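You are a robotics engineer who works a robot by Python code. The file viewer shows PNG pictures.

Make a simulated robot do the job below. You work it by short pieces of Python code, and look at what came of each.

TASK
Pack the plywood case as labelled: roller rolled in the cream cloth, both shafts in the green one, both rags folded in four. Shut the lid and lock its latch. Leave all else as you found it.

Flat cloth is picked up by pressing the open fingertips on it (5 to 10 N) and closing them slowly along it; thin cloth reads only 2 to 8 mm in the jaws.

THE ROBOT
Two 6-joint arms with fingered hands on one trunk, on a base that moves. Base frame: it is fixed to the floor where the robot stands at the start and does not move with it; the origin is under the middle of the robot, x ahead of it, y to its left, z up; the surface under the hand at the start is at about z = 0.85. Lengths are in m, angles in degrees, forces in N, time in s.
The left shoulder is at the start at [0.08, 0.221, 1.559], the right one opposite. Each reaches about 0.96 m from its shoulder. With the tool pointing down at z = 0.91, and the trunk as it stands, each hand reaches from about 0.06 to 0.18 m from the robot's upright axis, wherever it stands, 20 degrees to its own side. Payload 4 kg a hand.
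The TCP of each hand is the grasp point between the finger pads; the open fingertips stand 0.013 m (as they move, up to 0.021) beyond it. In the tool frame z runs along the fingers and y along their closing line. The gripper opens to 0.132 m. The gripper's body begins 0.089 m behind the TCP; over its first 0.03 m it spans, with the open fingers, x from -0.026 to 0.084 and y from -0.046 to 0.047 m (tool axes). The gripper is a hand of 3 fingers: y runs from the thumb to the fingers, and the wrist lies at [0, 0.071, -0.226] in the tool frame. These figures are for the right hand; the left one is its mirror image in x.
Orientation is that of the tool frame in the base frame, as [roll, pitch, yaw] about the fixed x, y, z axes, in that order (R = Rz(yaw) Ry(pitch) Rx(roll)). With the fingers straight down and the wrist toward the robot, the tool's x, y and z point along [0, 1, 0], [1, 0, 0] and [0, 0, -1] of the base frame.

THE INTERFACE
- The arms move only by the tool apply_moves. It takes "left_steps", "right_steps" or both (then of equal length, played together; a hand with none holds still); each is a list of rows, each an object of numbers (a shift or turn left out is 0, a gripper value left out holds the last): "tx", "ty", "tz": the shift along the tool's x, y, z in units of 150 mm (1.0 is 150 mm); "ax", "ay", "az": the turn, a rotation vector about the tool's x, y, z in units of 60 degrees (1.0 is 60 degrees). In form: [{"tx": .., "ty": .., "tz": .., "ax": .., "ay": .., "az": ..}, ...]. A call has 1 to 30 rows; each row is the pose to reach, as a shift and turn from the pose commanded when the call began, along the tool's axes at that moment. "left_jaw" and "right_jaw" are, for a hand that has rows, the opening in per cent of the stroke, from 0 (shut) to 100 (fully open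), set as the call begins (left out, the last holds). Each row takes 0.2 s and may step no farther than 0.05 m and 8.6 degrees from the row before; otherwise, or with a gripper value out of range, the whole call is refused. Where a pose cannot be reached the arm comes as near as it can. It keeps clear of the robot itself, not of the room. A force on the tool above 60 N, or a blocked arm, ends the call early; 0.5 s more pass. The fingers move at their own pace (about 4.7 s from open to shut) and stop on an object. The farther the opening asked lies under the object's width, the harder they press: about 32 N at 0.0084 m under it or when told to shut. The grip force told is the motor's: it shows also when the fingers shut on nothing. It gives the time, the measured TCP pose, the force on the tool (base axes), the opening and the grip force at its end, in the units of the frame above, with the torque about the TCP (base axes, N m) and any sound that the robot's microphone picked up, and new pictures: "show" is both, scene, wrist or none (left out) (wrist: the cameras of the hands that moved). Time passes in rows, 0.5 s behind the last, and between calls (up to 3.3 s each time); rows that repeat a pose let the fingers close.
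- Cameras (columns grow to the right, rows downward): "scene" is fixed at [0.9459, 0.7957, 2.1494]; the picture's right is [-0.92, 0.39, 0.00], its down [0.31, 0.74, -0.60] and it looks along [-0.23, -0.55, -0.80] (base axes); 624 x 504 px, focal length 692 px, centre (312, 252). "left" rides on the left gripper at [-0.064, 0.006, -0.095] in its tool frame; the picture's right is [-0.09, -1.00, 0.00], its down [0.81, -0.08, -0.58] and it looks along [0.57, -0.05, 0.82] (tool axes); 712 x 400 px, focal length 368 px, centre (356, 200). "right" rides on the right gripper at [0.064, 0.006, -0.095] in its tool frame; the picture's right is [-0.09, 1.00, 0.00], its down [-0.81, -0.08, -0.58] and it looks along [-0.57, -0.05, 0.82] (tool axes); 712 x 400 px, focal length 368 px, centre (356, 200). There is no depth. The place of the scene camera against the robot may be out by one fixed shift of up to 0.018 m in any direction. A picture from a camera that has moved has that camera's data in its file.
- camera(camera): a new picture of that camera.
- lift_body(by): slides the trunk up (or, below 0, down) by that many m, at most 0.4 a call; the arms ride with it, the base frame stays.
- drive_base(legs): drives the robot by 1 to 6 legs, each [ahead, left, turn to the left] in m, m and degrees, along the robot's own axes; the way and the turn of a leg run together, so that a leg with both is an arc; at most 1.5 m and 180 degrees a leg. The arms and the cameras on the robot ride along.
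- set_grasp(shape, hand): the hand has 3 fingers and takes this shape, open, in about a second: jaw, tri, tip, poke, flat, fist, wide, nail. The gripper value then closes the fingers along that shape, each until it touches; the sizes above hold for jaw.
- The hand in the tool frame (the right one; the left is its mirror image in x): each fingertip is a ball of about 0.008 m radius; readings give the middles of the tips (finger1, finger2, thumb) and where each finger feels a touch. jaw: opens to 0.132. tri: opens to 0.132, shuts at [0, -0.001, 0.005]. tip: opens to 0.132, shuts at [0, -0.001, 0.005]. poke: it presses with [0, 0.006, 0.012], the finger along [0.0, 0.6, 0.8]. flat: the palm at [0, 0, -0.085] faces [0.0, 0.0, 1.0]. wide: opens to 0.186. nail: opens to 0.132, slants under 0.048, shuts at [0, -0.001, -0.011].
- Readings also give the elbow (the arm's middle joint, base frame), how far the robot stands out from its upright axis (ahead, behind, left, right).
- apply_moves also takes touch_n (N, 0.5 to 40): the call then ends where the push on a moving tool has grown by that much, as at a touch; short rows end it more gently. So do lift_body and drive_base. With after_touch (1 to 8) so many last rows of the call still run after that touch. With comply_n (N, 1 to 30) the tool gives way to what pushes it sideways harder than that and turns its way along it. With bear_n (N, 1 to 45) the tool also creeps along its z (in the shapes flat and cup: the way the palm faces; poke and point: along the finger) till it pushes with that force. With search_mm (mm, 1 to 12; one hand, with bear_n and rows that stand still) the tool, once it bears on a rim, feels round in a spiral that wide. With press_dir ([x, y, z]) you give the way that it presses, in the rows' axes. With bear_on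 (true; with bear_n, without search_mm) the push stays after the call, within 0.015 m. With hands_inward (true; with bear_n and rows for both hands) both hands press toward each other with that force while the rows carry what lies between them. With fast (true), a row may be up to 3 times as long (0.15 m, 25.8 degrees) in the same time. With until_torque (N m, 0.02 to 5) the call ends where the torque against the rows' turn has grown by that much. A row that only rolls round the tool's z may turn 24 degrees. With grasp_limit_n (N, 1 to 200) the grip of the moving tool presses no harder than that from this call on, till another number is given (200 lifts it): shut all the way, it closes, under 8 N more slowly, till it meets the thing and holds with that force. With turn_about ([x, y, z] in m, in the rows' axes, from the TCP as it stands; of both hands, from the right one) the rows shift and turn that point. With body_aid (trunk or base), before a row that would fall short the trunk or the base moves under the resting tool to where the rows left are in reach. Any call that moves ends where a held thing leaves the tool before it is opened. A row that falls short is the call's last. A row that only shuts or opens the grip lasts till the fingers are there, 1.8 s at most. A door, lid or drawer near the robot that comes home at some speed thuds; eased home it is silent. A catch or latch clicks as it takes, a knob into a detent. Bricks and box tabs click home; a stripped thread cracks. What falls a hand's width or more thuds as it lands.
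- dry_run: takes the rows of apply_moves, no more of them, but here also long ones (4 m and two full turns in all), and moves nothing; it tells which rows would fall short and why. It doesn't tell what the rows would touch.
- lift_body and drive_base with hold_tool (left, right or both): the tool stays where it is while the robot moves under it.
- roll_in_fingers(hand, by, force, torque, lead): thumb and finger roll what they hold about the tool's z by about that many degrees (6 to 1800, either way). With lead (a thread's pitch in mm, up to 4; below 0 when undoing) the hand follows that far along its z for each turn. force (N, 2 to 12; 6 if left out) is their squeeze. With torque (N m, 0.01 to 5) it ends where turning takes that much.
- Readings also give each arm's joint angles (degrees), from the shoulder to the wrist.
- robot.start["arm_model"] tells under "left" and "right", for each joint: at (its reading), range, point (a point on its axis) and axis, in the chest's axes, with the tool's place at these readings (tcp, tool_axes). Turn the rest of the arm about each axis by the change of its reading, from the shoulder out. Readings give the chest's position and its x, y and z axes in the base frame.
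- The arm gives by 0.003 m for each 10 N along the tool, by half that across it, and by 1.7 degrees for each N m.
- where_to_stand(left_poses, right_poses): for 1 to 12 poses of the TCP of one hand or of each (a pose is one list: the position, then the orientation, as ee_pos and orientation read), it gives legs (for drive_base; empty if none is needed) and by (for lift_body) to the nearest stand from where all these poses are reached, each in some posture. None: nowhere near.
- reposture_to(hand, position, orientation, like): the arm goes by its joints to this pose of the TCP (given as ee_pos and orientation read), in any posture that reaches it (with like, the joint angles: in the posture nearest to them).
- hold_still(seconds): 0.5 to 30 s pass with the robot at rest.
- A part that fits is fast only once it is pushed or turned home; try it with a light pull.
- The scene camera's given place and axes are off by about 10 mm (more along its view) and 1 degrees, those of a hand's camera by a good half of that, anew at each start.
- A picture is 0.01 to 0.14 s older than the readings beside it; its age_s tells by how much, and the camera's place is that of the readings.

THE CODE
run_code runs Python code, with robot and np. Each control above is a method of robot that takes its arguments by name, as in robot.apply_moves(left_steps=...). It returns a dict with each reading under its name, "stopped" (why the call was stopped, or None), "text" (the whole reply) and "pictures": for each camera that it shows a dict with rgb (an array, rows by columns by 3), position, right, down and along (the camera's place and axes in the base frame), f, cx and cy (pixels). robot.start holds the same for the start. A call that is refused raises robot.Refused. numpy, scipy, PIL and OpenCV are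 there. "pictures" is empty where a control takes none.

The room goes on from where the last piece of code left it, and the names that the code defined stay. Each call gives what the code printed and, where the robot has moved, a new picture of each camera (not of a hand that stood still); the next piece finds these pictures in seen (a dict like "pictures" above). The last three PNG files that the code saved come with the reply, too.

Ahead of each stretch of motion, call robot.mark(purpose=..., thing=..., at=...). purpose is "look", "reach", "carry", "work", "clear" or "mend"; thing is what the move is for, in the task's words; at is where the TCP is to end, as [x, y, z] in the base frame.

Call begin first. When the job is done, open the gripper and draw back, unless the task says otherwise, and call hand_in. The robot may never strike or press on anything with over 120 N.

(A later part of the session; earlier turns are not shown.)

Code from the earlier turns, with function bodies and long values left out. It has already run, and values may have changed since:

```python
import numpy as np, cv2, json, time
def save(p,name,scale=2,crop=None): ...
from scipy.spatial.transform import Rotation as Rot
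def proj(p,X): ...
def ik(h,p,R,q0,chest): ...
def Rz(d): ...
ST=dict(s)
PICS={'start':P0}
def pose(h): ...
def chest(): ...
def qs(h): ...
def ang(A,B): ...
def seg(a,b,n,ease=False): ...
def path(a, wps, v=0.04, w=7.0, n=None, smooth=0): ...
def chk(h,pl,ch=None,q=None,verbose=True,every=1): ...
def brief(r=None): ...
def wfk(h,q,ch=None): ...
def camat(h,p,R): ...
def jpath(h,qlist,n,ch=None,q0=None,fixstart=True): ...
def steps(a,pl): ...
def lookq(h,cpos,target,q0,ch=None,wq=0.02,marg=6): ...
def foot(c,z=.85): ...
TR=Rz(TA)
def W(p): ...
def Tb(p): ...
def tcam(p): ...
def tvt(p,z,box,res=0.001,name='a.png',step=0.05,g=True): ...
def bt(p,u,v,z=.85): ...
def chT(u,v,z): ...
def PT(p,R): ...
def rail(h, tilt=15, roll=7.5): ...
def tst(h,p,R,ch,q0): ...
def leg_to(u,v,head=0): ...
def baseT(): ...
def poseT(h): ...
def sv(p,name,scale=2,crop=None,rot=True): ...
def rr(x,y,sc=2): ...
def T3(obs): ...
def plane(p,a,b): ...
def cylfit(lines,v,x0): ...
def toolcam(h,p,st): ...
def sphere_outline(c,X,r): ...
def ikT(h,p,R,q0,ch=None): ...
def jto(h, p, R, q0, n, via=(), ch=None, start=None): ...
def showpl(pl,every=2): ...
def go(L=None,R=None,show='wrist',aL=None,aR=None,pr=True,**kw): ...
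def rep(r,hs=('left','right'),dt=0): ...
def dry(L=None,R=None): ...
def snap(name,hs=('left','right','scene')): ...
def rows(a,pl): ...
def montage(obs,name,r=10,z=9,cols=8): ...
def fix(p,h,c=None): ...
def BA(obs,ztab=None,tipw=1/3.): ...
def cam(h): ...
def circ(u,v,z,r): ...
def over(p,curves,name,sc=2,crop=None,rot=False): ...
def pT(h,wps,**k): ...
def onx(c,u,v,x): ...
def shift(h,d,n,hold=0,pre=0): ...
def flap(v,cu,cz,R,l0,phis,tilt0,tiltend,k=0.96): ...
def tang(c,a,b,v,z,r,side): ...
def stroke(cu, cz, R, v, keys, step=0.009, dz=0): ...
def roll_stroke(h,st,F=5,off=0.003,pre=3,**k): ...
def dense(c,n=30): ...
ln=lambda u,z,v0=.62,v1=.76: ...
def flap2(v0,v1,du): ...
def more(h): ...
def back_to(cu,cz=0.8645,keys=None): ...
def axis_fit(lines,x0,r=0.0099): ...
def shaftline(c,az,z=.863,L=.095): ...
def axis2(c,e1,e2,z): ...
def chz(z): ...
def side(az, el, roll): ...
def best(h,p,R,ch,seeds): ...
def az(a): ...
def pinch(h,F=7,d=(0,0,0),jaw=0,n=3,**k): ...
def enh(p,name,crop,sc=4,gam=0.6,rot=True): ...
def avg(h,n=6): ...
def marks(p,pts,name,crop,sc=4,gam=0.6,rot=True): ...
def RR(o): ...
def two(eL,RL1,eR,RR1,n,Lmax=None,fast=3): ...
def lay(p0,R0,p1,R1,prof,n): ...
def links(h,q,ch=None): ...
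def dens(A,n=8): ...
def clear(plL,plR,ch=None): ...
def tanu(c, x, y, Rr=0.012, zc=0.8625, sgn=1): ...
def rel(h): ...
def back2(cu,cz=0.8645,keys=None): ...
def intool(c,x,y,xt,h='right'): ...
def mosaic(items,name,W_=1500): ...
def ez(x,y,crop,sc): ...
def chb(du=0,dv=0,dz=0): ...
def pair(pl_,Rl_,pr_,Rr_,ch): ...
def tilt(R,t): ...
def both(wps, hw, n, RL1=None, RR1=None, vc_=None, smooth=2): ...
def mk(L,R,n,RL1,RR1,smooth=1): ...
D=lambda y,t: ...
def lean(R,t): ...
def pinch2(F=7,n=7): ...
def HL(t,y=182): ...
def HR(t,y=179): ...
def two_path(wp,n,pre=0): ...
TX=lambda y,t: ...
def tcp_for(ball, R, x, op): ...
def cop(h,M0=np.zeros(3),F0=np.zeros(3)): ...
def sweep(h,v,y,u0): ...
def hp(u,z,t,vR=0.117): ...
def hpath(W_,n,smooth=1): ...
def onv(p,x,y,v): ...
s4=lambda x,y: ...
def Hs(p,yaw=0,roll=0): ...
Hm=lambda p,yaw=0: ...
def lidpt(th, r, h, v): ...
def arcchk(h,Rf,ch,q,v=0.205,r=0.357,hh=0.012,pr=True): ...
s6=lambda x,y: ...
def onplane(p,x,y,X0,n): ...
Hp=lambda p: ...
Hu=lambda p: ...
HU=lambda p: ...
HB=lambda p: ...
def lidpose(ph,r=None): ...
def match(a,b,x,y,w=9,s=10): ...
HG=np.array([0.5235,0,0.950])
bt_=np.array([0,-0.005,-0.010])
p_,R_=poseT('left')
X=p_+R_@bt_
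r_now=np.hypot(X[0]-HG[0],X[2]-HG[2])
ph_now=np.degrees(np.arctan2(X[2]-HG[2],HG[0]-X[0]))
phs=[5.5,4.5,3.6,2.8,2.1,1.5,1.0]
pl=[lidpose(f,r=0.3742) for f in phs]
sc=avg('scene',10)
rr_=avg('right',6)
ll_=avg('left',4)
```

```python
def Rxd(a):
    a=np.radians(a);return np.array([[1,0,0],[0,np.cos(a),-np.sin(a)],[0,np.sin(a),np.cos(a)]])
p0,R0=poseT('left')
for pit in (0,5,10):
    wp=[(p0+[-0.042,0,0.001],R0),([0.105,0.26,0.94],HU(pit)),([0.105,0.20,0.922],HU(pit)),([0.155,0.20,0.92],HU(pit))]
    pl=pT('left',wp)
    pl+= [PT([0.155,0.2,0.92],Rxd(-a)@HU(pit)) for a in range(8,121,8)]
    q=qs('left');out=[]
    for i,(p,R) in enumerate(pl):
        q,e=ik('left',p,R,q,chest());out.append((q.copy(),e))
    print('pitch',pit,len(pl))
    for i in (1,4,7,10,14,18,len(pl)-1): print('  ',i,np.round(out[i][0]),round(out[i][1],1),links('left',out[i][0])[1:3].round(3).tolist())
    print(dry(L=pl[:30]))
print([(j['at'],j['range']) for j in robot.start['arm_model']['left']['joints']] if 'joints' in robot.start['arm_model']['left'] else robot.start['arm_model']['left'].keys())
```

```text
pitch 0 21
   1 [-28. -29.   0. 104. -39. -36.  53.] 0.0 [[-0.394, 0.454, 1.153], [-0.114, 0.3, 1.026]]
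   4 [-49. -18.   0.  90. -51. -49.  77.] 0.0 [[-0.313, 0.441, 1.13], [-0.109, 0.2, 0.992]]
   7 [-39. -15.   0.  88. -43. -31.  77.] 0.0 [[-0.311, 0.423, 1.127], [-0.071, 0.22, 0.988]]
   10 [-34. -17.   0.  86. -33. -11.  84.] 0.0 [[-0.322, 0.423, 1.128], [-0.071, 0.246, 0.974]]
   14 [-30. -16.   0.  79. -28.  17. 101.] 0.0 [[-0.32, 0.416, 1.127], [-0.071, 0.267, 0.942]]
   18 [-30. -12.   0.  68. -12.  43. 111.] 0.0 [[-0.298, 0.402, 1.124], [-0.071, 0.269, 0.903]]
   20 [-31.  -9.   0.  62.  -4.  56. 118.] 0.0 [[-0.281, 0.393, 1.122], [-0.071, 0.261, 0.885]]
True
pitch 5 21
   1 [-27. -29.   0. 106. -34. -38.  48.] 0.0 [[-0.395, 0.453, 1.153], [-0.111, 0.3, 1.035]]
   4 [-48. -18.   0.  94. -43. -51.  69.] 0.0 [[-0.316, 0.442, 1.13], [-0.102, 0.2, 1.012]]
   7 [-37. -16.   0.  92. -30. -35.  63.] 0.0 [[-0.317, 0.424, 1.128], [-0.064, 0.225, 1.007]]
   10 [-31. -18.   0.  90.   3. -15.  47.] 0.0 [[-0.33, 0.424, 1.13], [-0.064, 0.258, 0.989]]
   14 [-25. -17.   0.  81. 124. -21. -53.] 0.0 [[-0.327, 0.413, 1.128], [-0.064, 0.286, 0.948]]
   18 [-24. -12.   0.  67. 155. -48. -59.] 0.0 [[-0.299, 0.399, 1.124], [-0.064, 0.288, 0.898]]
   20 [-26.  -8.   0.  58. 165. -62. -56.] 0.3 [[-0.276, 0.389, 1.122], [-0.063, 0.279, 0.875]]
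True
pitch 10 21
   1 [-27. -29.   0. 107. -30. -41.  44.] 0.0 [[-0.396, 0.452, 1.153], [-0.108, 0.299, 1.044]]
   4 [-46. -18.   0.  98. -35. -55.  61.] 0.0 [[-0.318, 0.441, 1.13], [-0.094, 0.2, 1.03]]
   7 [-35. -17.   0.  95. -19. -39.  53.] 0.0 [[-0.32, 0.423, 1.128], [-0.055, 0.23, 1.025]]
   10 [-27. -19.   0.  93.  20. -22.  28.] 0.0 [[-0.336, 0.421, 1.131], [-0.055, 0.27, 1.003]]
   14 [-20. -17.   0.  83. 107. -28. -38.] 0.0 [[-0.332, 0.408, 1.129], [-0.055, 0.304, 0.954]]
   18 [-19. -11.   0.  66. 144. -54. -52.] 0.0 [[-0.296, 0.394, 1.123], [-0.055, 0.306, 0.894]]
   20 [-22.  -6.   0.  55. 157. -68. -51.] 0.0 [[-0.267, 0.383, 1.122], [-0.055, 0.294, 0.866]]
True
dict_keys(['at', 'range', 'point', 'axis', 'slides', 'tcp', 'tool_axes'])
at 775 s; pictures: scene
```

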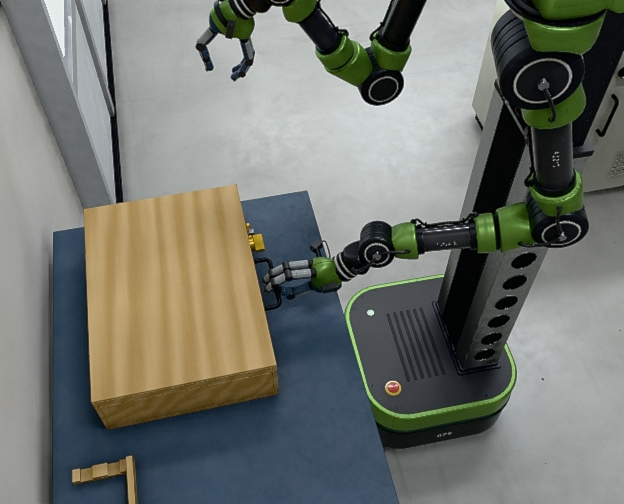

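```python
print(robot.start['arm_model']['left']['range'])
def rolltest(pit,yaw,ch=None,c=[0.155,0.2,0.92],amax=100):
    ch=ch or chest();R0_=Rz(yaw)@HU(pit)
    q,e=ikT('left',[0.105,0.2,0.922],R0_,np.array([-49,-18,0,90,-51,-49,77.]),ch)
    Q=[]
    for a in range(0,amax+1,4):
        q,e=ikT('left',c,Rxd(-a)@R0_,q,ch);Q.append(q.copy())
    Q=np.array(Q);return Q
for pit in (-3,0,3):
    for yaw in (-8,0,8,14):
        Q=rolltest(pit,yaw)
        print(pit,yaw,'maxstep',np.abs(np.diff(Q,axis=0)).max().round(1),'min|q5|',np.abs(Q[:,5]).min().round(1),Q[0].round(),Q[-1].round())
```

```text
[[-107.0, 107.0], [-66.0, 124.0], [0.0, 0.0], [2.0, 147.0], [-164.0, 164.0], [-115.0, 115.0], [-172.0, 172.0]]
-3 -8 maxstep 89.6 min|q5| 1.0 [-37. -16.   0.  87. -50. -32.  64.] [-33.  -8.   0.  59.  -2.  51.  95.]
-3 0 maxstep 88.6 min|q5| 0.6 [-43. -13.   0.  84. -55. -42.  77.] [-32. -12.   0.  70.  -5.  38. 103.]
-3 8 maxstep 89.4 min|q5| 1.3 [-47. -10.   0.  81. -57. -52.  85.] [-31. -16.   0.  79. -13.  27. 115.]
-3 14 maxstep 34.1 min|q5| 1.6 [-50.  -7.   0.  78. -57. -59.  90.] [-29. -17.   0.  85. -27.  19. 131.]
0 -8 maxstep 59.6 min|q5| 3.0 [-37. -16.   0.  89. -42. -34.  57.] [-28.  -8.   0.  59. 165. -52. -76.]
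0 0 maxstep 60.8 min|q5| 1.0 [-42. -14.   0.  87. -49. -44.  71.] [-29. -13.   0.  70. -14.  40. 110.]
0 8 maxstep 80.2 min|q5| 2.7 [-47. -10.   0.  84. -52. -54.  80.] [-28. -16.   0.  79. 155. -30. -55.]
0 14 maxstep 37.9 min|q5| 5.6 [-49.  -7.   0.  81. -53. -60.  86.] [-26. -18.   0.  85. 141. -24. -38.]
3 -8 maxstep 25.3 min|q5| 8.3 [-36. -17.   0.  91. -36. -37.  51.] [-27.  -8.   0.  59. 163. -54. -75.]
3 0 maxstep 31.9 min|q5| 6.3 [-42. -14.   0.  89. -43. -46.  66.] [-26. -13.   0.  69. 157. -43. -63.]
3 8 maxstep 27.4 min|q5| 7.5 [-46. -11.   0.  86. -47. -55.  76.] [-25. -16.   0.  78. 146. -33. -47.]
3 14 maxstep 21.3 min|q5| 10.5 [-48.  -8.   0.  84. -48. -61.  82.] [-23. -18.   0.  84. 133. -28. -31.]
at 775 s; pictures: none, as the robot has not moved
```

```python
for dz in (-0.15,-0.10,-0.05,0.05,0.08):
    for pit,yaw in ((0,0),(5,0),(10,0),(10,10)):
        Q=rolltest(pit,yaw,chb(0,0,dz))
        print(dz,pit,yaw,'maxstep',np.abs(np.diff(Q,axis=0)).max().round(1),'min|q5|',np.abs(Q[:,5]).min().round(1),Q[0].round(),Q[-1].round())
print(ST['trunk travel left (down, up)'])
```

```text
-0.15 0 0 maxstep 19.9 min|q5| 9.8 [-42. -18.   0. 116. -36. -63.  50.] [-29. -23.   0. 106. 146. -17. -48.]
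-0.15 5 0 maxstep 11.1 min|q5| 19.9 [-41. -17.   0. 118. -31. -68.  45.] [-24. -23.   0. 105. 127. -25. -30.]
-0.15 10 0 maxstep 8.2 min|q5| 30.2 [-40. -16.   0. 120. -26. -74.  41.] [-19. -23.   0. 105. 118. -34. -21.]
-0.15 10 10 maxstep 8.0 min|q5| 32.2 [-45. -11.   0. 117. -32. -82.  54.] [-17. -24.   0. 111.  96. -33.   7.]
-0.1 0 0 maxstep 24.3 min|q5| 7.9 [-42. -18.   0. 107. -39. -56.  56.] [-29. -21.   0.  95. 156. -24. -59.]
-0.1 5 0 maxstep 12.5 min|q5| 17.9 [-41. -17.   0. 110. -33. -61.  50.] [-24. -21.   0.  95. 138. -30. -43.]
-0.1 10 0 maxstep 9.0 min|q5| 27.9 [-40. -16.   0. 113. -27. -67.  45.] [-19. -21.   0.  94. 127. -38. -33.]
-0.1 10 10 maxstep 8.8 min|q5| 29.6 [-45. -12.   0. 109. -33. -75.  58.] [-17. -22.   0. 102. 108. -35.  -7.]
-0.05 0 0 maxstep 39.4 min|q5| 5.0 [-42. -16.   0.  98. -43. -50.  63.] [-29. -17.   0.  84. 162. -31. -66.]
-0.05 5 0 maxstep 15.4 min|q5| 14.4 [-41. -16.   0. 101. -36. -54.  56.] [-24. -18.   0.  83. 146. -37. -52.]
-0.05 10 0 maxstep 10.4 min|q5| 24.2 [-40. -16.   0. 104. -29. -60.  50.] [-19. -17.   0.  82. 134. -44. -43.]
-0.05 10 10 maxstep 10.1 min|q5| 25.7 [-45. -12.   0. 100. -35. -68.  63.] [-17. -20.   0.  91. 118. -38. -19.]
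0.05 0 0 maxstep 89.7 min|q5| 0.9 [-42. -10.   0.  74. -57. -39.  82.] [-29.  -6.   0.  52. -12.  51. 106.]
0.05 5 0 maxstep 42.5 min|q5| 4.7 [-41. -11.   0.  79. -46. -42.  71.] [-24.  -5.   0.  51. 156. -55. -66.]
0.05 10 0 maxstep 17.8 min|q5| 13.9 [-40. -11.   0.  83. -36. -45.  61.] [-19.  -5.   0.  49. 145. -60. -60.]
0.05 10 10 maxstep 16.4 min|q5| 15.5 [-45.  -7.   0.  79. -41. -54.  75.] [-17. -10.   0.  63. 134. -49. -41.]
0.08 0 0 maxstep 90.0 min|q5| 0.2 [-42.  -7.   0.  65. -64. -36.  90.] [-29.   2.   0.  35. -11.  60. 104.]
0.08 5 0 maxstep 78.6 min|q5| 1.0 [-41.  -8.   0.  71. -51. -38.  77.] [-24.   2.   0.  33. 158. -64. -70.]
0.08 10 0 maxstep 23.8 min|q5| 10.1 [-40.  -9.   0.  75. -40. -41.  66.] [-19.   4.   0.  30. 148. -69. -66.]
0.08 10 10 maxstep 21.2 min|q5| 11.8 [-45.  -5.   0.  71. -44. -50.  80.] [-17.  -6.   0.  51. 138. -54. -47.]
[-0.751, 0.089]
at 775 s; pictures: none, as the robot has not moved
```

```python
p0,R0=poseT('left')
a0=pose('left')
pl=[a0]*3+path(a0,[PT(p0+[-0.020,0,0.001],R0)],n=2)
pl+=path(pl[-1],[PT(p0+[-0.046,-0.005,0.001],HU(3)),PT([0.103,0.27,0.945],HU(9)),PT([0.103,0.205,0.932],HU(12))],n=7,smooth=1)
chk('left',pl);print(dry(L=pl))
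for p,R in pl: print(Tb(p).round(3),end=' ')
robot.mark(purpose='reach',thing='latch',at=W([0.103,0.205,0.932]).tolist())
r=go(L=pl,show='both',left_jaw=24)
```

```text
left n 12 bad [] qend [-47. -20. 102. -32. -59.  59.] min [-47. -30. 102. -32. -59.  26.] max [-13. -20. 108. -20. -32.  59.]
True
[0.157 0.333 0.962] [0.157 0.333 0.962] [0.157 0.333 0.962] [0.147 0.333 0.962] [0.137 0.333 0.963] [0.119 0.325 0.961] [0.11  0.31  0.957] [0.106 0.29  0.951] [0.104 0.269 0.945] [0.103 0.248 0.941] [0.103 0.227 0.936] [0.103 0.205 0.932] t 779.3 stopped None wall 10
  > left joints allow a turn about the tool's z of: [230.0, -60.0]
  left [0.1051 0.2046 0.9313] z [ 0.979  0.005 -0.203] y [0.203 0.001 0.979] F [-0.5 -0.3 -0.5] w 0.0319 g 0.0 q [-48. -20. 102. -33. -59.  60.]
at 779 s; pictures: scene, left
```

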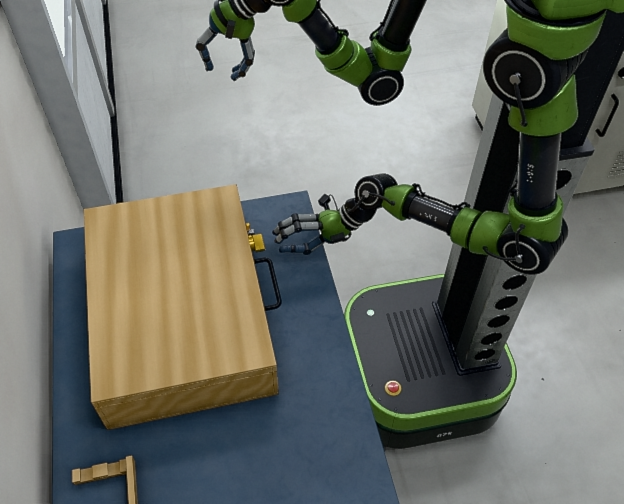

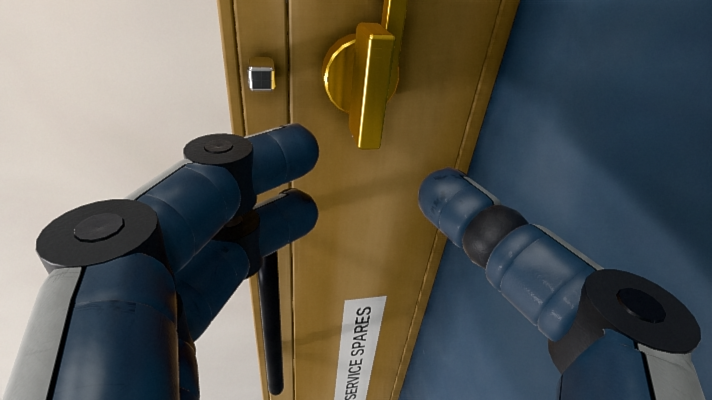

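```python
ll_=avg('left',8); sc=avg('scene',8); PICS['g8']={'left':ll_,'scene':sc}
enh(ll_,'l.png',(220,0,440,180),6,0.7,rot=False)
for k in ('f30','f32','d24'):
    v_=PICS[k]; print(k,list(v_.keys()))
p_=PICS['g1']['right']; print(proj(p_,W([0.165,0.2,0.92])))
```

```text
f30 ['left', 'right', 'scene']
f32 ['left', 'right', 'scene']
d24 ['left', 'right', 'scene']
[501.0861 326.975 ]
at 779 s; pictures: l.png
```

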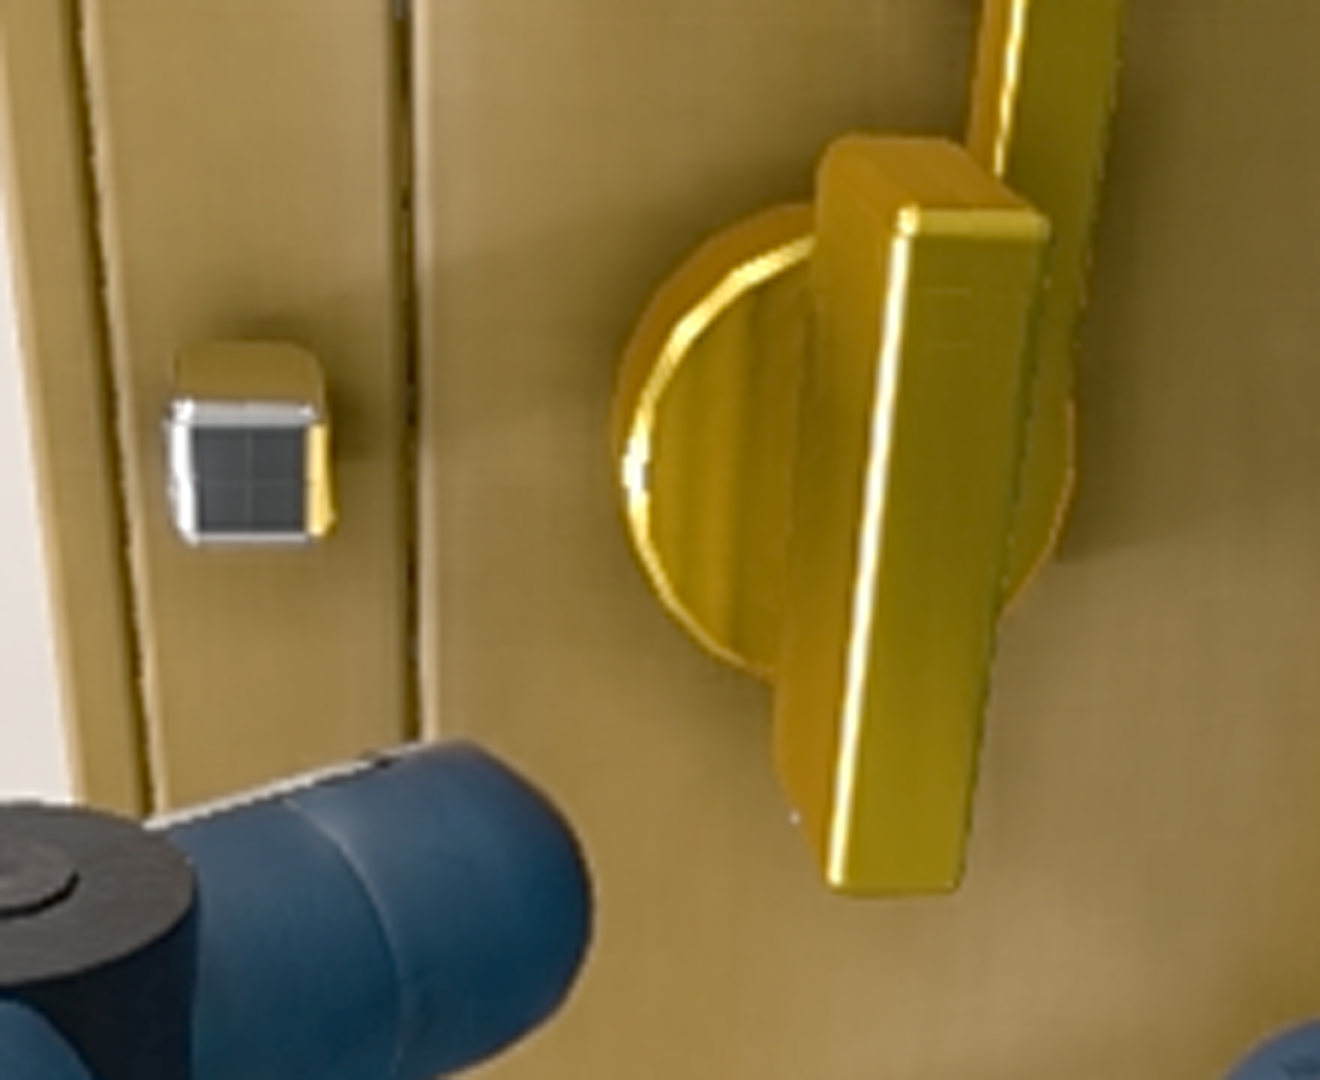

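```python
L_=PICS['g8']['left']
def c6(x,y): return 220+(x+0.5)/6-0.5,(y+0.5)/6-0.5
def c6(x,y): return 220+x/6,y/6
print('cam',Tb(np.array(L_['position'])))
print('foot',bt(L_,519,3,.85),bt(L_,470,165,.85),bt(L_,404,396,.85))
for uw in (0.176,0.180,0.184):
    X0=np.array([uw,0,0]);n=np.array([1.,0,0])
    print(uw,'gap',onplane(L_,*c6(405,100),X0,n).round(4),onplane(L_,*c6(412,700),X0,n).round(4),'pinbase',onplane(L_,*c6(248,345),X0,n).round(4))
    X1=np.array([uw-0.016,0,0]);print('   pin face',onplane(L_,*c6(250,475),X1,n).round(4))
    X1=np.array([uw-0.012,0,0]);print('   hub',[onplane(L_,*c6(*xy),X1,n).round(4) for xy in ((622,460),(1076,455),(850,455))])
    for d in (0.030,0.034,0.038):
        X1=np.array([uw-d,0,0]);Q=np.array([onplane(L_,*c6(*xy),X1,n) for xy in ((897,212),(1048,216),(962,895),(828,893))]);print('   wing',d,Q.mean(0).round(4),Q[:,1:].round(4).tolist())
S_=PICS['g7']['scene']
for xy in ((283,295),(365,288),(398,437),(308,445)): print(bt(S_,225+xy[0]/10,205+xy[1]/10,0.927).round(4))
print('pin',[bt(S_,225+xy[0]/10,205+xy[1]/10,0.964).round(4) for xy in ((290,240),(294,275))],'lid edge',[bt(S_,225+xy[0]/10,205+xy[1]/10,0.974).round(4) for xy in ((205,200),(268,450))])
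print('bar',bt(S_,225+47.0,205+61,0.962))
```

```text
cam [0.0172 0.1407 0.9603]
foot [0.182  0.1578 0.85  ] [0.181  0.2404 0.85  ] [0.1721 0.4859 0.85  ]
0.176 gap [0.176  0.1679 0.9519] [0.176  0.2091 0.9521] pinbase [0.176  0.1836 0.9626]
   pin face [0.16   0.1872 0.9627]
   hub [array([0.164 , 0.1869, 0.9386]), array([0.164 , 0.1857, 0.907 ]), array([0.164 , 0.1862, 0.9231])]
   wing 0.03 [0.146  0.1885 0.9217] [[0.167, 0.9263], [0.1668, 0.9174], [0.2102, 0.9168], [0.2099, 0.9262]]
   wing 0.034 [0.142  0.187  0.9229] [[0.1662, 0.9274], [0.166, 0.9188], [0.2081, 0.9181], [0.2077, 0.9273]]
   wing 0.038 [0.138  0.1855 0.9241] [[0.1654, 0.9284], [0.1652, 0.9201], [0.2059, 0.9195], [0.2056, 0.9283]]
0.18 gap [0.18   0.1686 0.9516] [0.18   0.2108 0.9519] pinbase [0.18   0.1847 0.9626]
   pin face [0.164  0.1885 0.9628]
   hub [array([0.168 , 0.1882, 0.9381]), array([0.168 , 0.187 , 0.9055]), array([0.168 , 0.1874, 0.9221])]
   wing 0.03 [0.15   0.19   0.9205] [[0.1678, 0.9253], [0.1676, 0.9161], [0.2124, 0.9154], [0.212, 0.9252]]
   wing 0.034 [0.146  0.1885 0.9217] [[0.167, 0.9263], [0.1668, 0.9174], [0.2102, 0.9168], [0.2099, 0.9262]]
   wing 0.038 [0.142  0.187  0.9229] [[0.1662, 0.9274], [0.166, 0.9188], [0.2081, 0.9181], [0.2077, 0.9273]]
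0.184 gap [0.184  0.1693 0.9514] [0.184  0.2125 0.9517] pinbase [0.184  0.1857 0.9627]
   pin face [0.168  0.1898 0.9628]
   hub [array([0.172 , 0.1894, 0.9375]), array([0.172 , 0.1882, 0.9041]), array([0.172 , 0.1886, 0.9211])]
   wing 0.03 [0.154  0.1914 0.9193] [[0.1686, 0.9242], [0.1684, 0.9148], [0.2146, 0.9141], [0.2142, 0.9241]]
   wing 0.034 [0.15   0.19   0.9205] [[0.1678, 0.9253], [0.1676, 0.9161], [0.2124, 0.9154], [0.212, 0.9252]]
   wing 0.038 [0.146  0.1885 0.9217] [[0.167, 0.9263], [0.1668, 0.9174], [0.2102, 0.9168], [0.2099, 0.9262]]
[0.164  0.1655 0.927 ]
[0.1457 0.1674 0.927 ]
[0.1459 0.2102 0.927 ]
[0.1656 0.2082 0.927 ]
pin [array([0.1626, 0.1802, 0.964 ]), array([0.1634, 0.19  , 0.964 ])] lid edge [array([0.1795, 0.1734, 0.974 ]), array([0.1774, 0.2435, 0.974 ])]
bar [0.1422 0.2849 0.962 ]
at 779 s; pictures: none, as the robot has not moved
```

```python
print(ST['left_fingertips'])
LC=np.array([0.155,0.1883,0.9218]); RL=HU(11)
pg=LC-RL@np.array([0,0,0.004])
pl=pT('left',[(pg+[-0.024,0.001,0.002],RL),(pg+[-0.008,0,0],RL),(pg,RL)],n=6,smooth=1)
chk('left',pl)
robot.mark(purpose='reach',thing='latch',at=W(pg).tolist())
r=go(L=pl,show='wrist',left_jaw=16,touch_n=6)
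print(ST['left_touch'],ST['left_fingertips'])
ll_=avg('left',4);PICS['g9']={'left':ll_};enh(ll_,'l.png',(230,40,510,300),4,0.7,rot=False)
```

```text
[[-0.0111, 0.024, 0.0054], [0.012, 0.0243, 0.0043], [-0.0005, -0.0258, 0.0035]]
left n 6 bad [] qend [-42. -13.  95. -32. -55.  56.] min [-46. -19.  95. -33. -58.  56.] max [-42. -13. 100. -32. -55.  60.]
t 781.8 stopped None wall 5
  > left joints allow a turn about the tool's z of: [220.0, -60.0]
  left [0.1511 0.1881 0.922 ] z [ 0.981 -0.005 -0.196] y [0.196 0.001 0.981] F [-0.4 -0.1  0.2] w 0.0229 g 0.1 q [-43. -14.  95. -32. -55.  56.]
[[-0.009, 0.001, -0.0027], None, None] [[-0.012, 0.0194, 0.0058], [0.0115, 0.0192, 0.0045], [0.0007, -0.0201, 0.0042]]
at 782 s; pictures: scene, left, l.png
```

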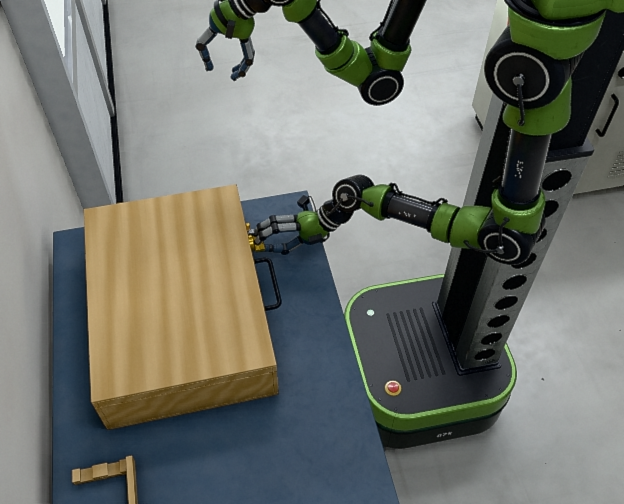

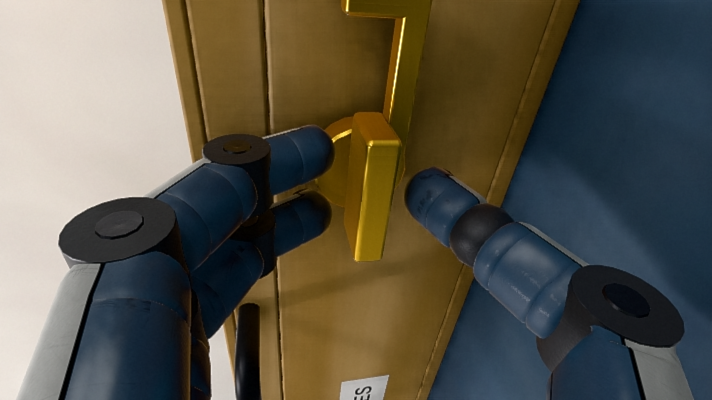

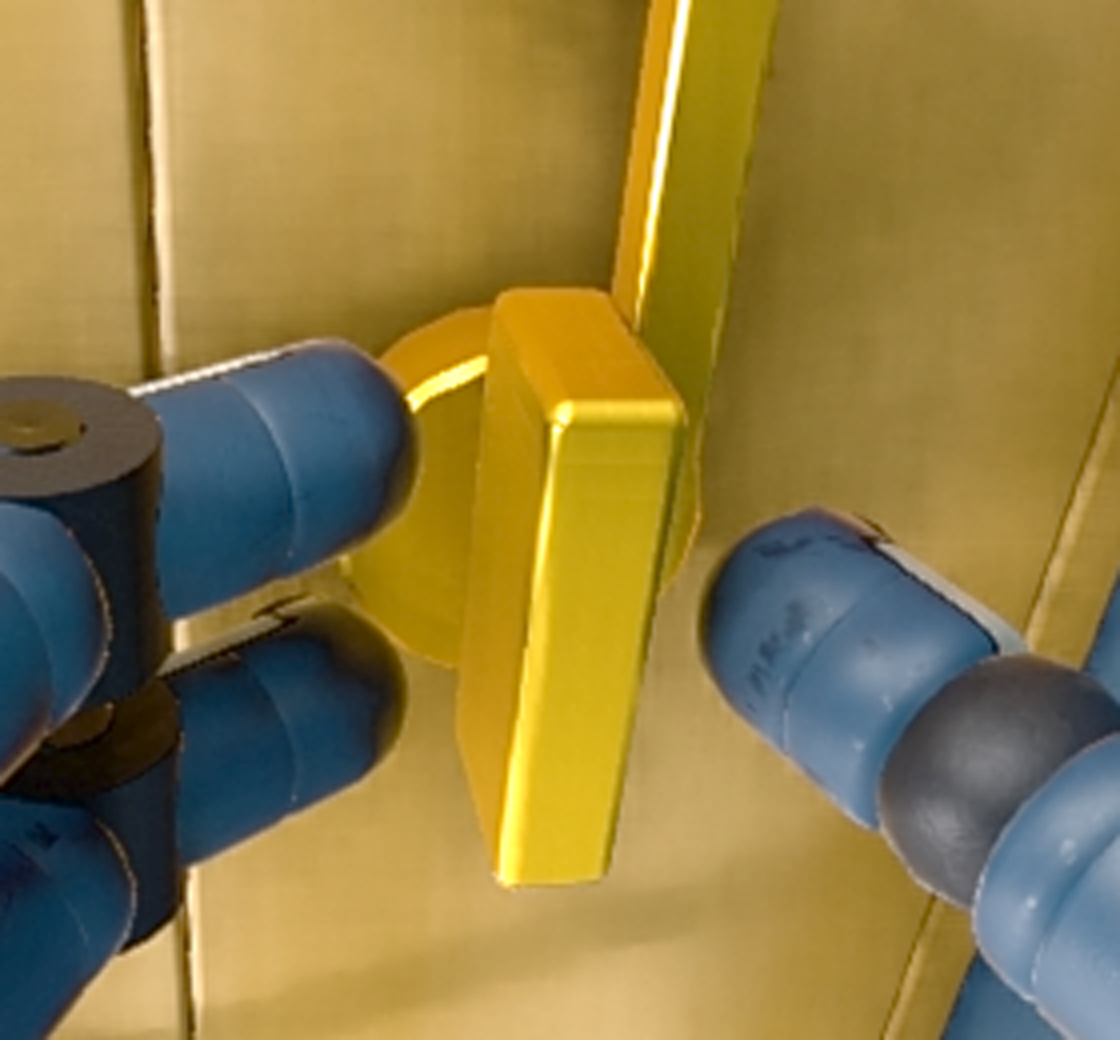

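```python
L2=PICS['g9']['left']
def c4(x,y): return 230+x/4,40+y/4
Q=[]
for a_,b_ in zip(((897,212),(1048,216),(962,895),(828,893)),((553,405),(686,405),(608,882),(497,885))):
    X,e=T3([(L_,*c6(*a_)),(L2,*c4(*b_))]);Q.append(X);print(X.round(4),np.round(e,4))
print(np.mean(Q,0))
n=np.array([1.,0,0])
print([onplane(L2,*c4(*b_),np.array([0.146,0,0]),n).round(4) for b_ in ((553,405),(686,405),(608,882),(497,885))])
print('hook',[onplane(L2,x,y,np.array([0.171,0,0]),n).round(4) for x,y in ((346,12),(402,16),(395,100),(414,100),(428,5))])
```

```text
[0.1467 0.1671 0.9263] [[-0.6  0. ]
 [ 0.7  0. ]]
[0.1458 0.1668 0.9176] [[-0.3  0.1]
 [ 0.4 -0. ]]
[0.1451 0.2097 0.9173] [[-0.5  0. ]
 [ 0.6  0. ]]
[0.1457 0.2097 0.9265] [[-0.6 -0. ]
 [ 0.7  0. ]]
[0.1458 0.1883 0.9219]
[array([0.146 , 0.1668, 0.9267]), array([0.146 , 0.1669, 0.9176]), array([0.146 , 0.2106, 0.9171]), array([0.146 , 0.21  , 0.9266])]
hook [array([0.171 , 0.1406, 0.9301]), array([0.171 , 0.1407, 0.9141]), array([0.171 , 0.1649, 0.9124]), array([0.171 , 0.1648, 0.906 ]), array([0.171 , 0.1375, 0.907 ])]
at 782 s; pictures: none, as the robot has not moved
```

```python
robot.mark(purpose='work',thing='latch',at=W(pg).tolist())
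a0=PT(pg,RL)
r=go(L=[a0]*2,show=None,left_jaw=0,grasp_limit_n=28)
print(ST['left_touch'],ST['left_fingertips'],np.round(np.array(ST['left_moment'])@TR,3))
def latchpose(a):
    Rr=Rxd(-a)@RL;return PT(LC-Rr@np.array([0,0,0.004]),Rr)
pl=[latchpose(a) for a in (3,8,14,20,26,32,38,44,50,56,62,68,73,77,80)]
chk('left',pl);ok=dry(L=pl)
if ok and 0.004<ST['left_gripper_width']<0.012:
    r=go(L=pl,show='both',until_torque=0.5)
    print(ST['left_touch'],ST['left_fingertips'],np.round(np.array(ST['left_moment'])@TR,3))
```

```text
t 782.8 stopped None wall 2
  > left_touch: [[-0.0072, 0.0146, 0.0142], [0.0071, 0.0163, 0.0142], [0.0, -0.0065, 0.0011]]
  > left joints allow a turn about the tool's z of: [220.0, -60.0]
  left [0.151  0.1882 0.9229] z [ 0.981 -0.003 -0.194] y [ 0.194 -0.001  0.981] F [0.8 0.5 0.3] w 0.0136 g 19.8 q [-43. -14.  95. -32. -55.  56.]
[[-0.0072, 0.0146, 0.0142], [0.0071, 0.0163, 0.0142], [0.0, -0.0065, 0.0011]] [[-0.0118, 0.0156, 0.0063], [0.0117, 0.0167, 0.0047], [0.0002, -0.0122, 0.0038]] [-0.013 -0.155 -0.02 ]
left n 15 bad [] qend [-21. -16.  80. 119. -33. -44.] min [-41. -19.  80. -30. -53. -44.] max [-21. -14.  96. 119. -20.  56.]
at 783 s; pictures: scene, left
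```

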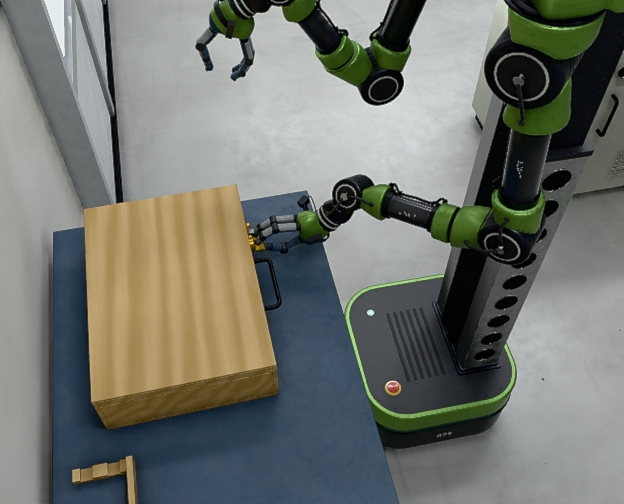

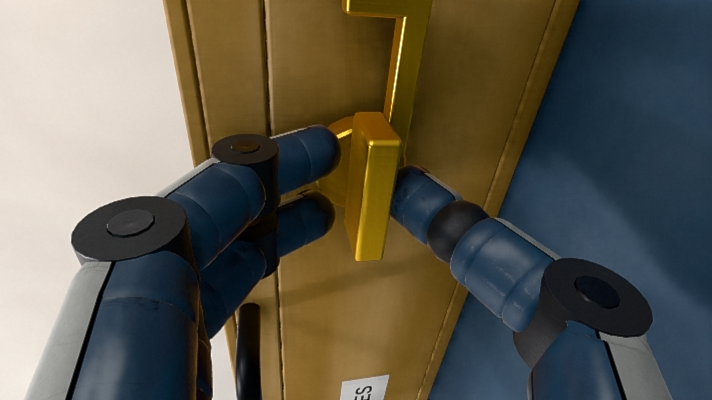

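```python
LC=np.array([0.1532,0.1883,0.9219]); RL=HU(10)
robot.mark(purpose='mend',thing='latch',at=[float(x) for x in latchpose(0)[0]])
r=go(L=[latchpose(0)]*2,show='wrist',left_jaw=0,grasp_limit_n=28)
print(ST['left_touch'],ST['left_fingertips'],np.round(np.array(ST['left_moment'])@TR,3))
```

```text
t 783.6 stopped None wall 3
  > left_touch: [[-0.0071, 0.0151, 0.0144], [0.0124, 0.0039, 0.0033], [-0.0006, -0.0056, 0.0017]]
  > left joints allow a turn about the tool's z of: [220.0, -60.0]
  left [0.1513 0.1879 0.9223] z [ 0.987 -0.    -0.163] y [0.163 0.002 0.987] F [ 5.  -0.8  0.6] w 0.0136 g 28.2 q [-43. -14.  94. -34. -54.  59.]
[[-0.0071, 0.0151, 0.0144], [0.0124, 0.0039, 0.0033], [-0.0006, -0.0056, 0.0017]] [[-0.0118, 0.0156, 0.0063], [0.0121, 0.01, 0.0033], [0.0005, -0.0119, 0.0032]] [ 0.028 -0.157 -0.13 ]
at 784 s; pictures: scene
```

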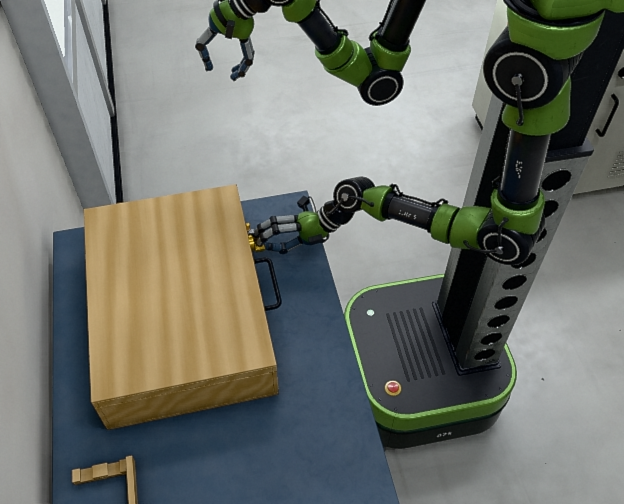

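```python
LC=np.array([0.1546,0.1883,0.9219])
pl=[latchpose(a) for a in (3,8,14,20,26,32,38,44,50,56,62,68,73,77,80)]
chk('left',pl);ok=dry(L=pl)
robot.mark(purpose='work',thing='latch',at=[float(x) for x in pl[-1][0]])
if ok:
    r=go(L=pl,show='both',until_torque=0.5)
    print(ST['left_touch'],ST['left_fingertips'],np.round(np.array(ST['left_moment'])@TR,3))
```

```text
left n 15 bad [] qend [-22. -16.  80. 122. -32. -46.] min [-42. -19.  80. -31. -52. -46.] max [-22. -14.  96. 122. -18.  57.]
t 787.1 stopped None wall 11
  > left_touch: [[-0.0074, 0.0155, 0.0147], [0.0117, 0.0042, 0.0046], [0.0, -0.0057, 0.0021]]
  > left joints allow a turn about the tool's z of: [20.0, -50.0]
  left [0.1511 0.1893 0.9222] z [ 0.986 -0.164 -0.033] y [0.167 0.97  0.176] F [ 5.6 -3.6  2. ] w 0.0133 g 28.6 q [-22. -17.  81. 123. -31. -47.]
[[-0.0074, 0.0155, 0.0147], [0.0117, 0.0042, 0.0046], [0.0, -0.0057, 0.0021]] [[-0.0123, 0.016, 0.0049], [0.0121, 0.01, 0.0033], [0.0005, -0.0119, 0.0032]] [0.157 0.201 0.34 ]
at 787 s; pictures: scene, left
```

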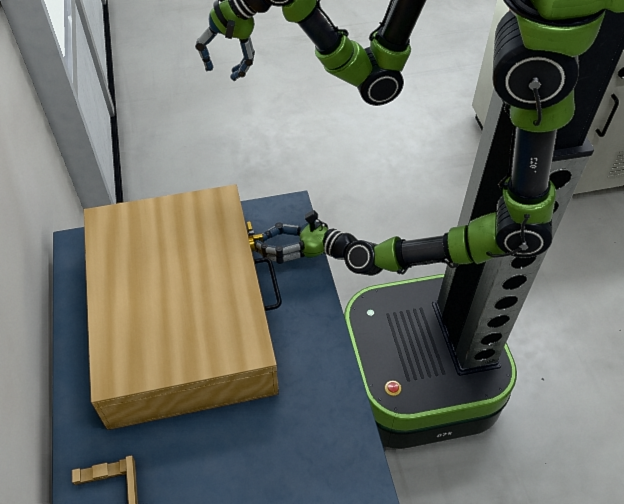

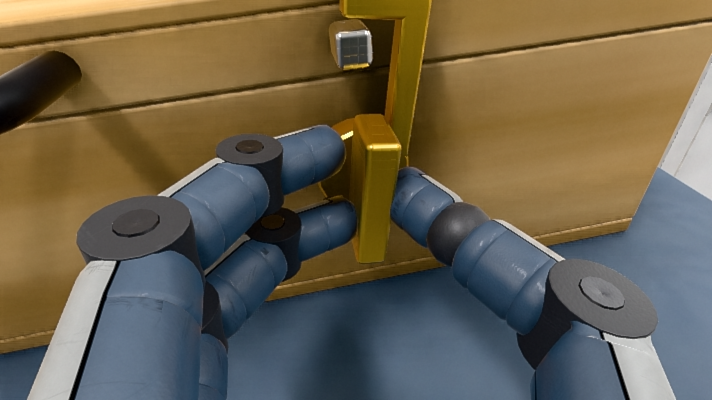

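```python
LC=np.array([0.1554,0.1878,0.9221])
pl=[latchpose(a) for a in (82.5,85,87,89,90.5,92,93.5,95,96.5)]
chk('left',pl);ok=dry(L=pl)
robot.mark(purpose='work',thing='latch',at=[float(x) for x in pl[-1][0]])
if ok:
    r=go(L=pl,show='both',until_torque=0.15)
    print(ST['left_touch'],ST['left_fingertips'],np.round(np.array(ST['left_moment'])@TR,3))
    R_=poseT('left')[1];print('roll',np.degrees(Rot.from_matrix(R_@RL.T).as_rotvec()))
```

```text
left n 9 bad [] qend [-22. -13.  71. 140. -45. -53.] min [-22. -16.  71. 125. -45. -53.] max [-21. -13.  78. 140. -34. -48.]
t 788.8 stopped stopped in row 7 (left hand): the torque grew by the amount asked; the commanded pose is now the measured one wall 6
  > left_touch: [[-0.007, 0.0144, 0.0134], [0.011, 0.0039, 0.0042], [0.0001, -0.0059, 0.0022]]
  > left joints allow a turn about the tool's z of: [30.0, -40.0]
  > heard: click
  > stopped in row 7 (left hand): the torque grew by the amount asked; the commanded pose is now the measured one
  left [0.1513 0.1892 0.9224] z [ 0.987 -0.163  0.002] y [0.163 0.987 0.005] F [ 2.4  0.3 -0.6] w 0.0136 g 28.2 q [-22. -15.  75. 136. -39. -53.]
[[-0.007, 0.0144, 0.0134], [0.011, 0.0039, 0.0042], [0.0001, -0.0059, 0.0022]] [[-0.0123, 0.016, 0.0049], [0.0121, 0.01, 0.0033], [0.0005, -0.0119, 0.0032]] [ 0.032 -0.177  0.17 ]
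roll [-89.7334  -0.5804   0.3615]
at 789 s; pictures: scene, left
```

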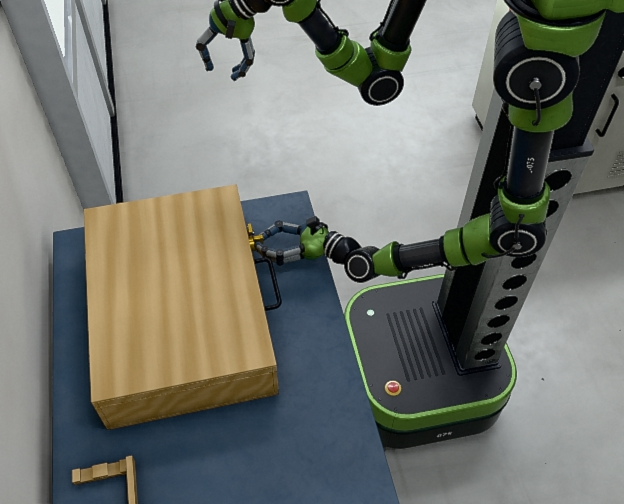

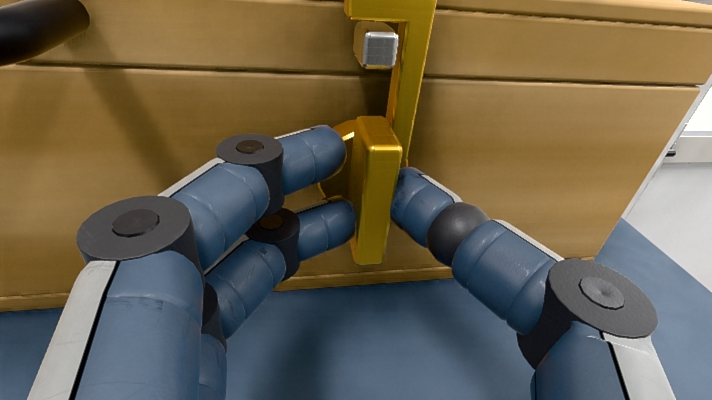

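```python
p0,R0=poseT('left');a0=pose('left')
pl=[a0]*2+path(a0,[PT(p0+[-0.012,0.001,0],R0)],n=1)
pl+=path(pl[-1],[PT(p0+[-0.045,0.004,0.004],R0),PT(p0+[-0.085,0.010,0.035],R0),PT(p0+[-0.10,0.014,0.075],R0)],n=5,smooth=1)
chk('left',pl);ok=dry(L=pl)
robot.mark(purpose='clear',thing='latch',at=[float(x) for x in pl[-1][0]])
if ok: r=go(L=pl,show='both',left_jaw=45,grasp_limit_n=200)
```

```text
left n 8 bad [] qend [-34. -34. 101. 146. -27. -59.] min [-34. -34.  75. 135. -39. -60.] max [-22. -15. 101. 146. -27. -52.]
t 792.0 stopped None wall 6
  > left joints allow a turn about the tool's z of: [20.0, -20.0]
  left [0.0514 0.2038 0.9981] z [ 0.986 -0.168 -0.007] y [0.168 0.986 0.002] F [ 0.7  0.3 -0.8] w 0.0586 g 0.0 q [-34. -34. 102. 146. -26. -58.]
at 792 s; pictures: scene, left
```

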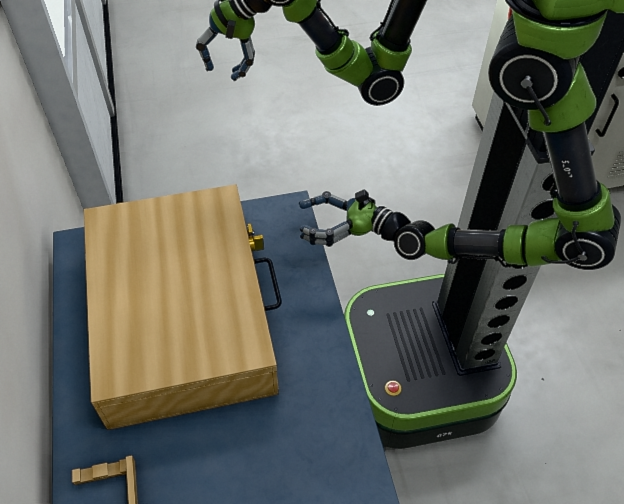

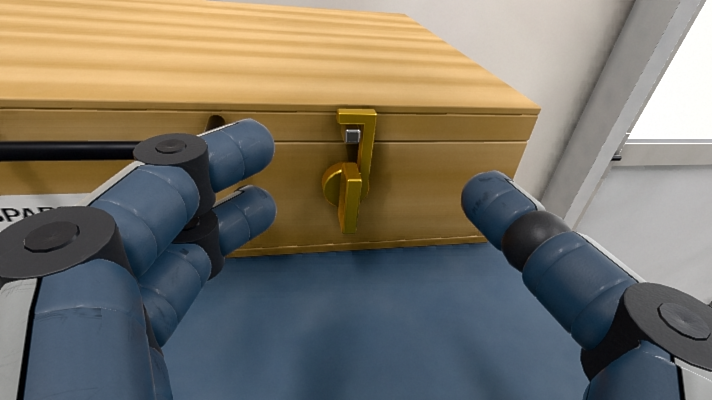

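```python
ll_=avg('left',6); sc=avg('scene',8)
enh(ll_,'l.png',(280,85,420,260),5,0.7,rot=False)
n=np.array([1.,0,0])
s0=robot.start['pictures']['scene']['rgb']
save(np.concatenate([s0,sc['rgb']],1),'cmp.png',1.3)
for nm,(x,y,z) in {'case foot L-front':(273,395,0.85),'case foot L-back':(108,425,0.85),'rack1':(80,474,0.87),'rack2':(128,463,0.87)}.items():
    dx,dy,c=match(s0,sc['rgb'],x,y);print(nm,dx,dy,round(c,2),(bt(sc,x+dx,y+dy,z)-bt(sc,x,y,z)).round(4))
A=onplane(ll_,355,181,np.array([0.146,0,0]),n);B=onplane(ll_,349.5,232,np.array([0.146,0,0]),n);print(A,B,np.degrees(np.arctan2(A[1]-B[1],A[2]-B[2])))
```

```text
case foot L-front 4.25 -0.75 0.65 [-0.0087  0.0002  0.    ]
case foot L-back 4.75 0.0 0.99 [-0.0091  0.002  -0.    ]
rack1 9.0 -0.25 0.35 [-0.0162  0.0031  0.    ]
rack2 0.0 0.0 0.97 [0. 0. 0.]
[0.146  0.1876 0.9441] [0.146  0.1879 0.9036] -0.28815927570948086
at 792 s; pictures: l.png, cmp.png
```

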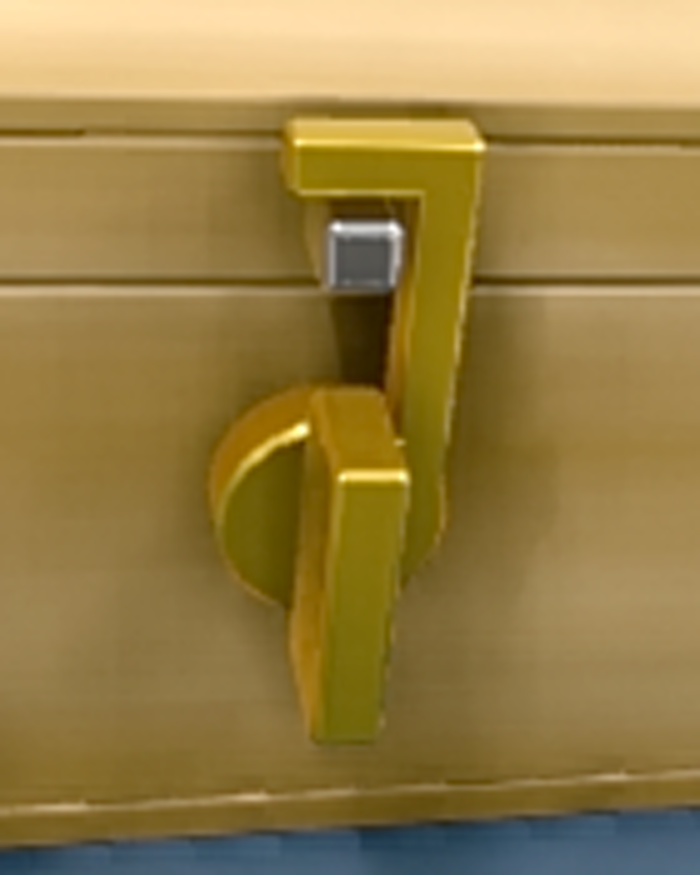

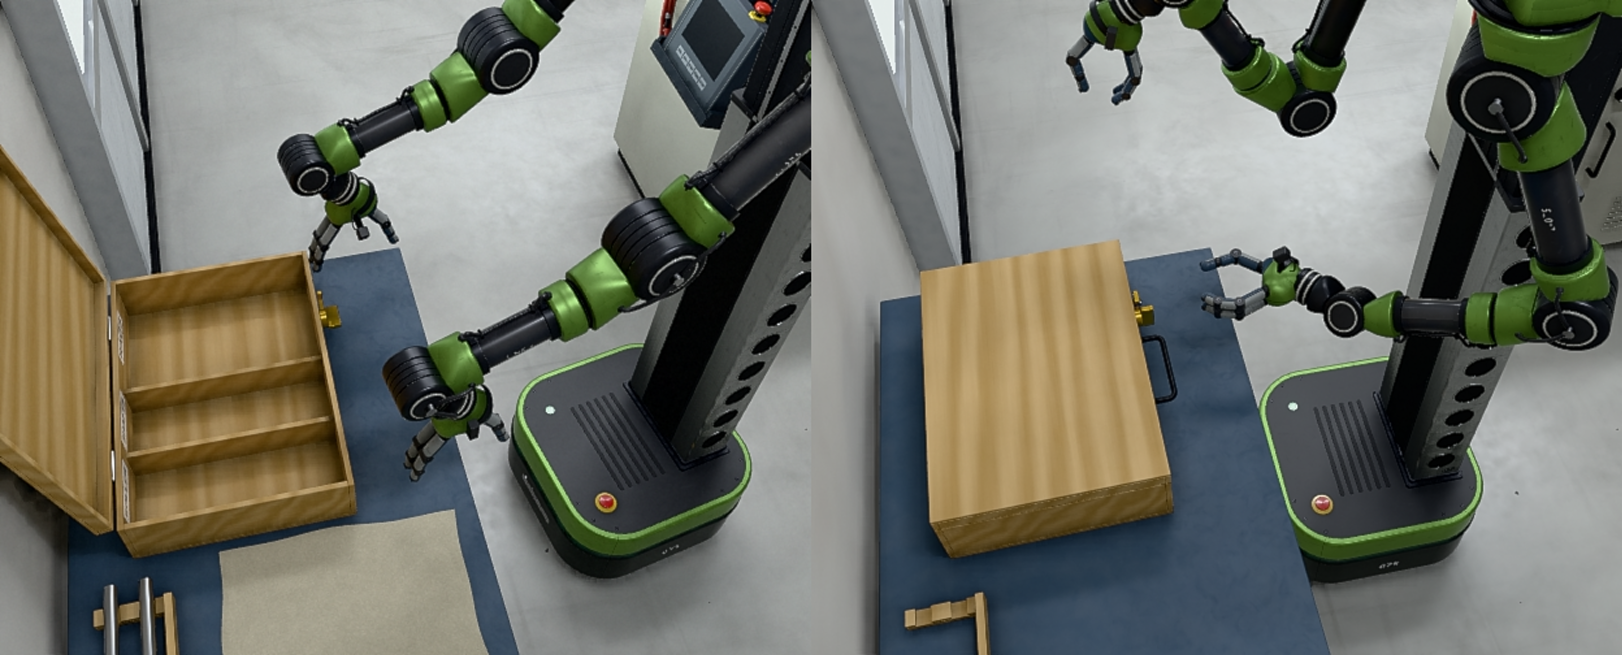

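Request:
hand_in()

```text
Handed in.
```

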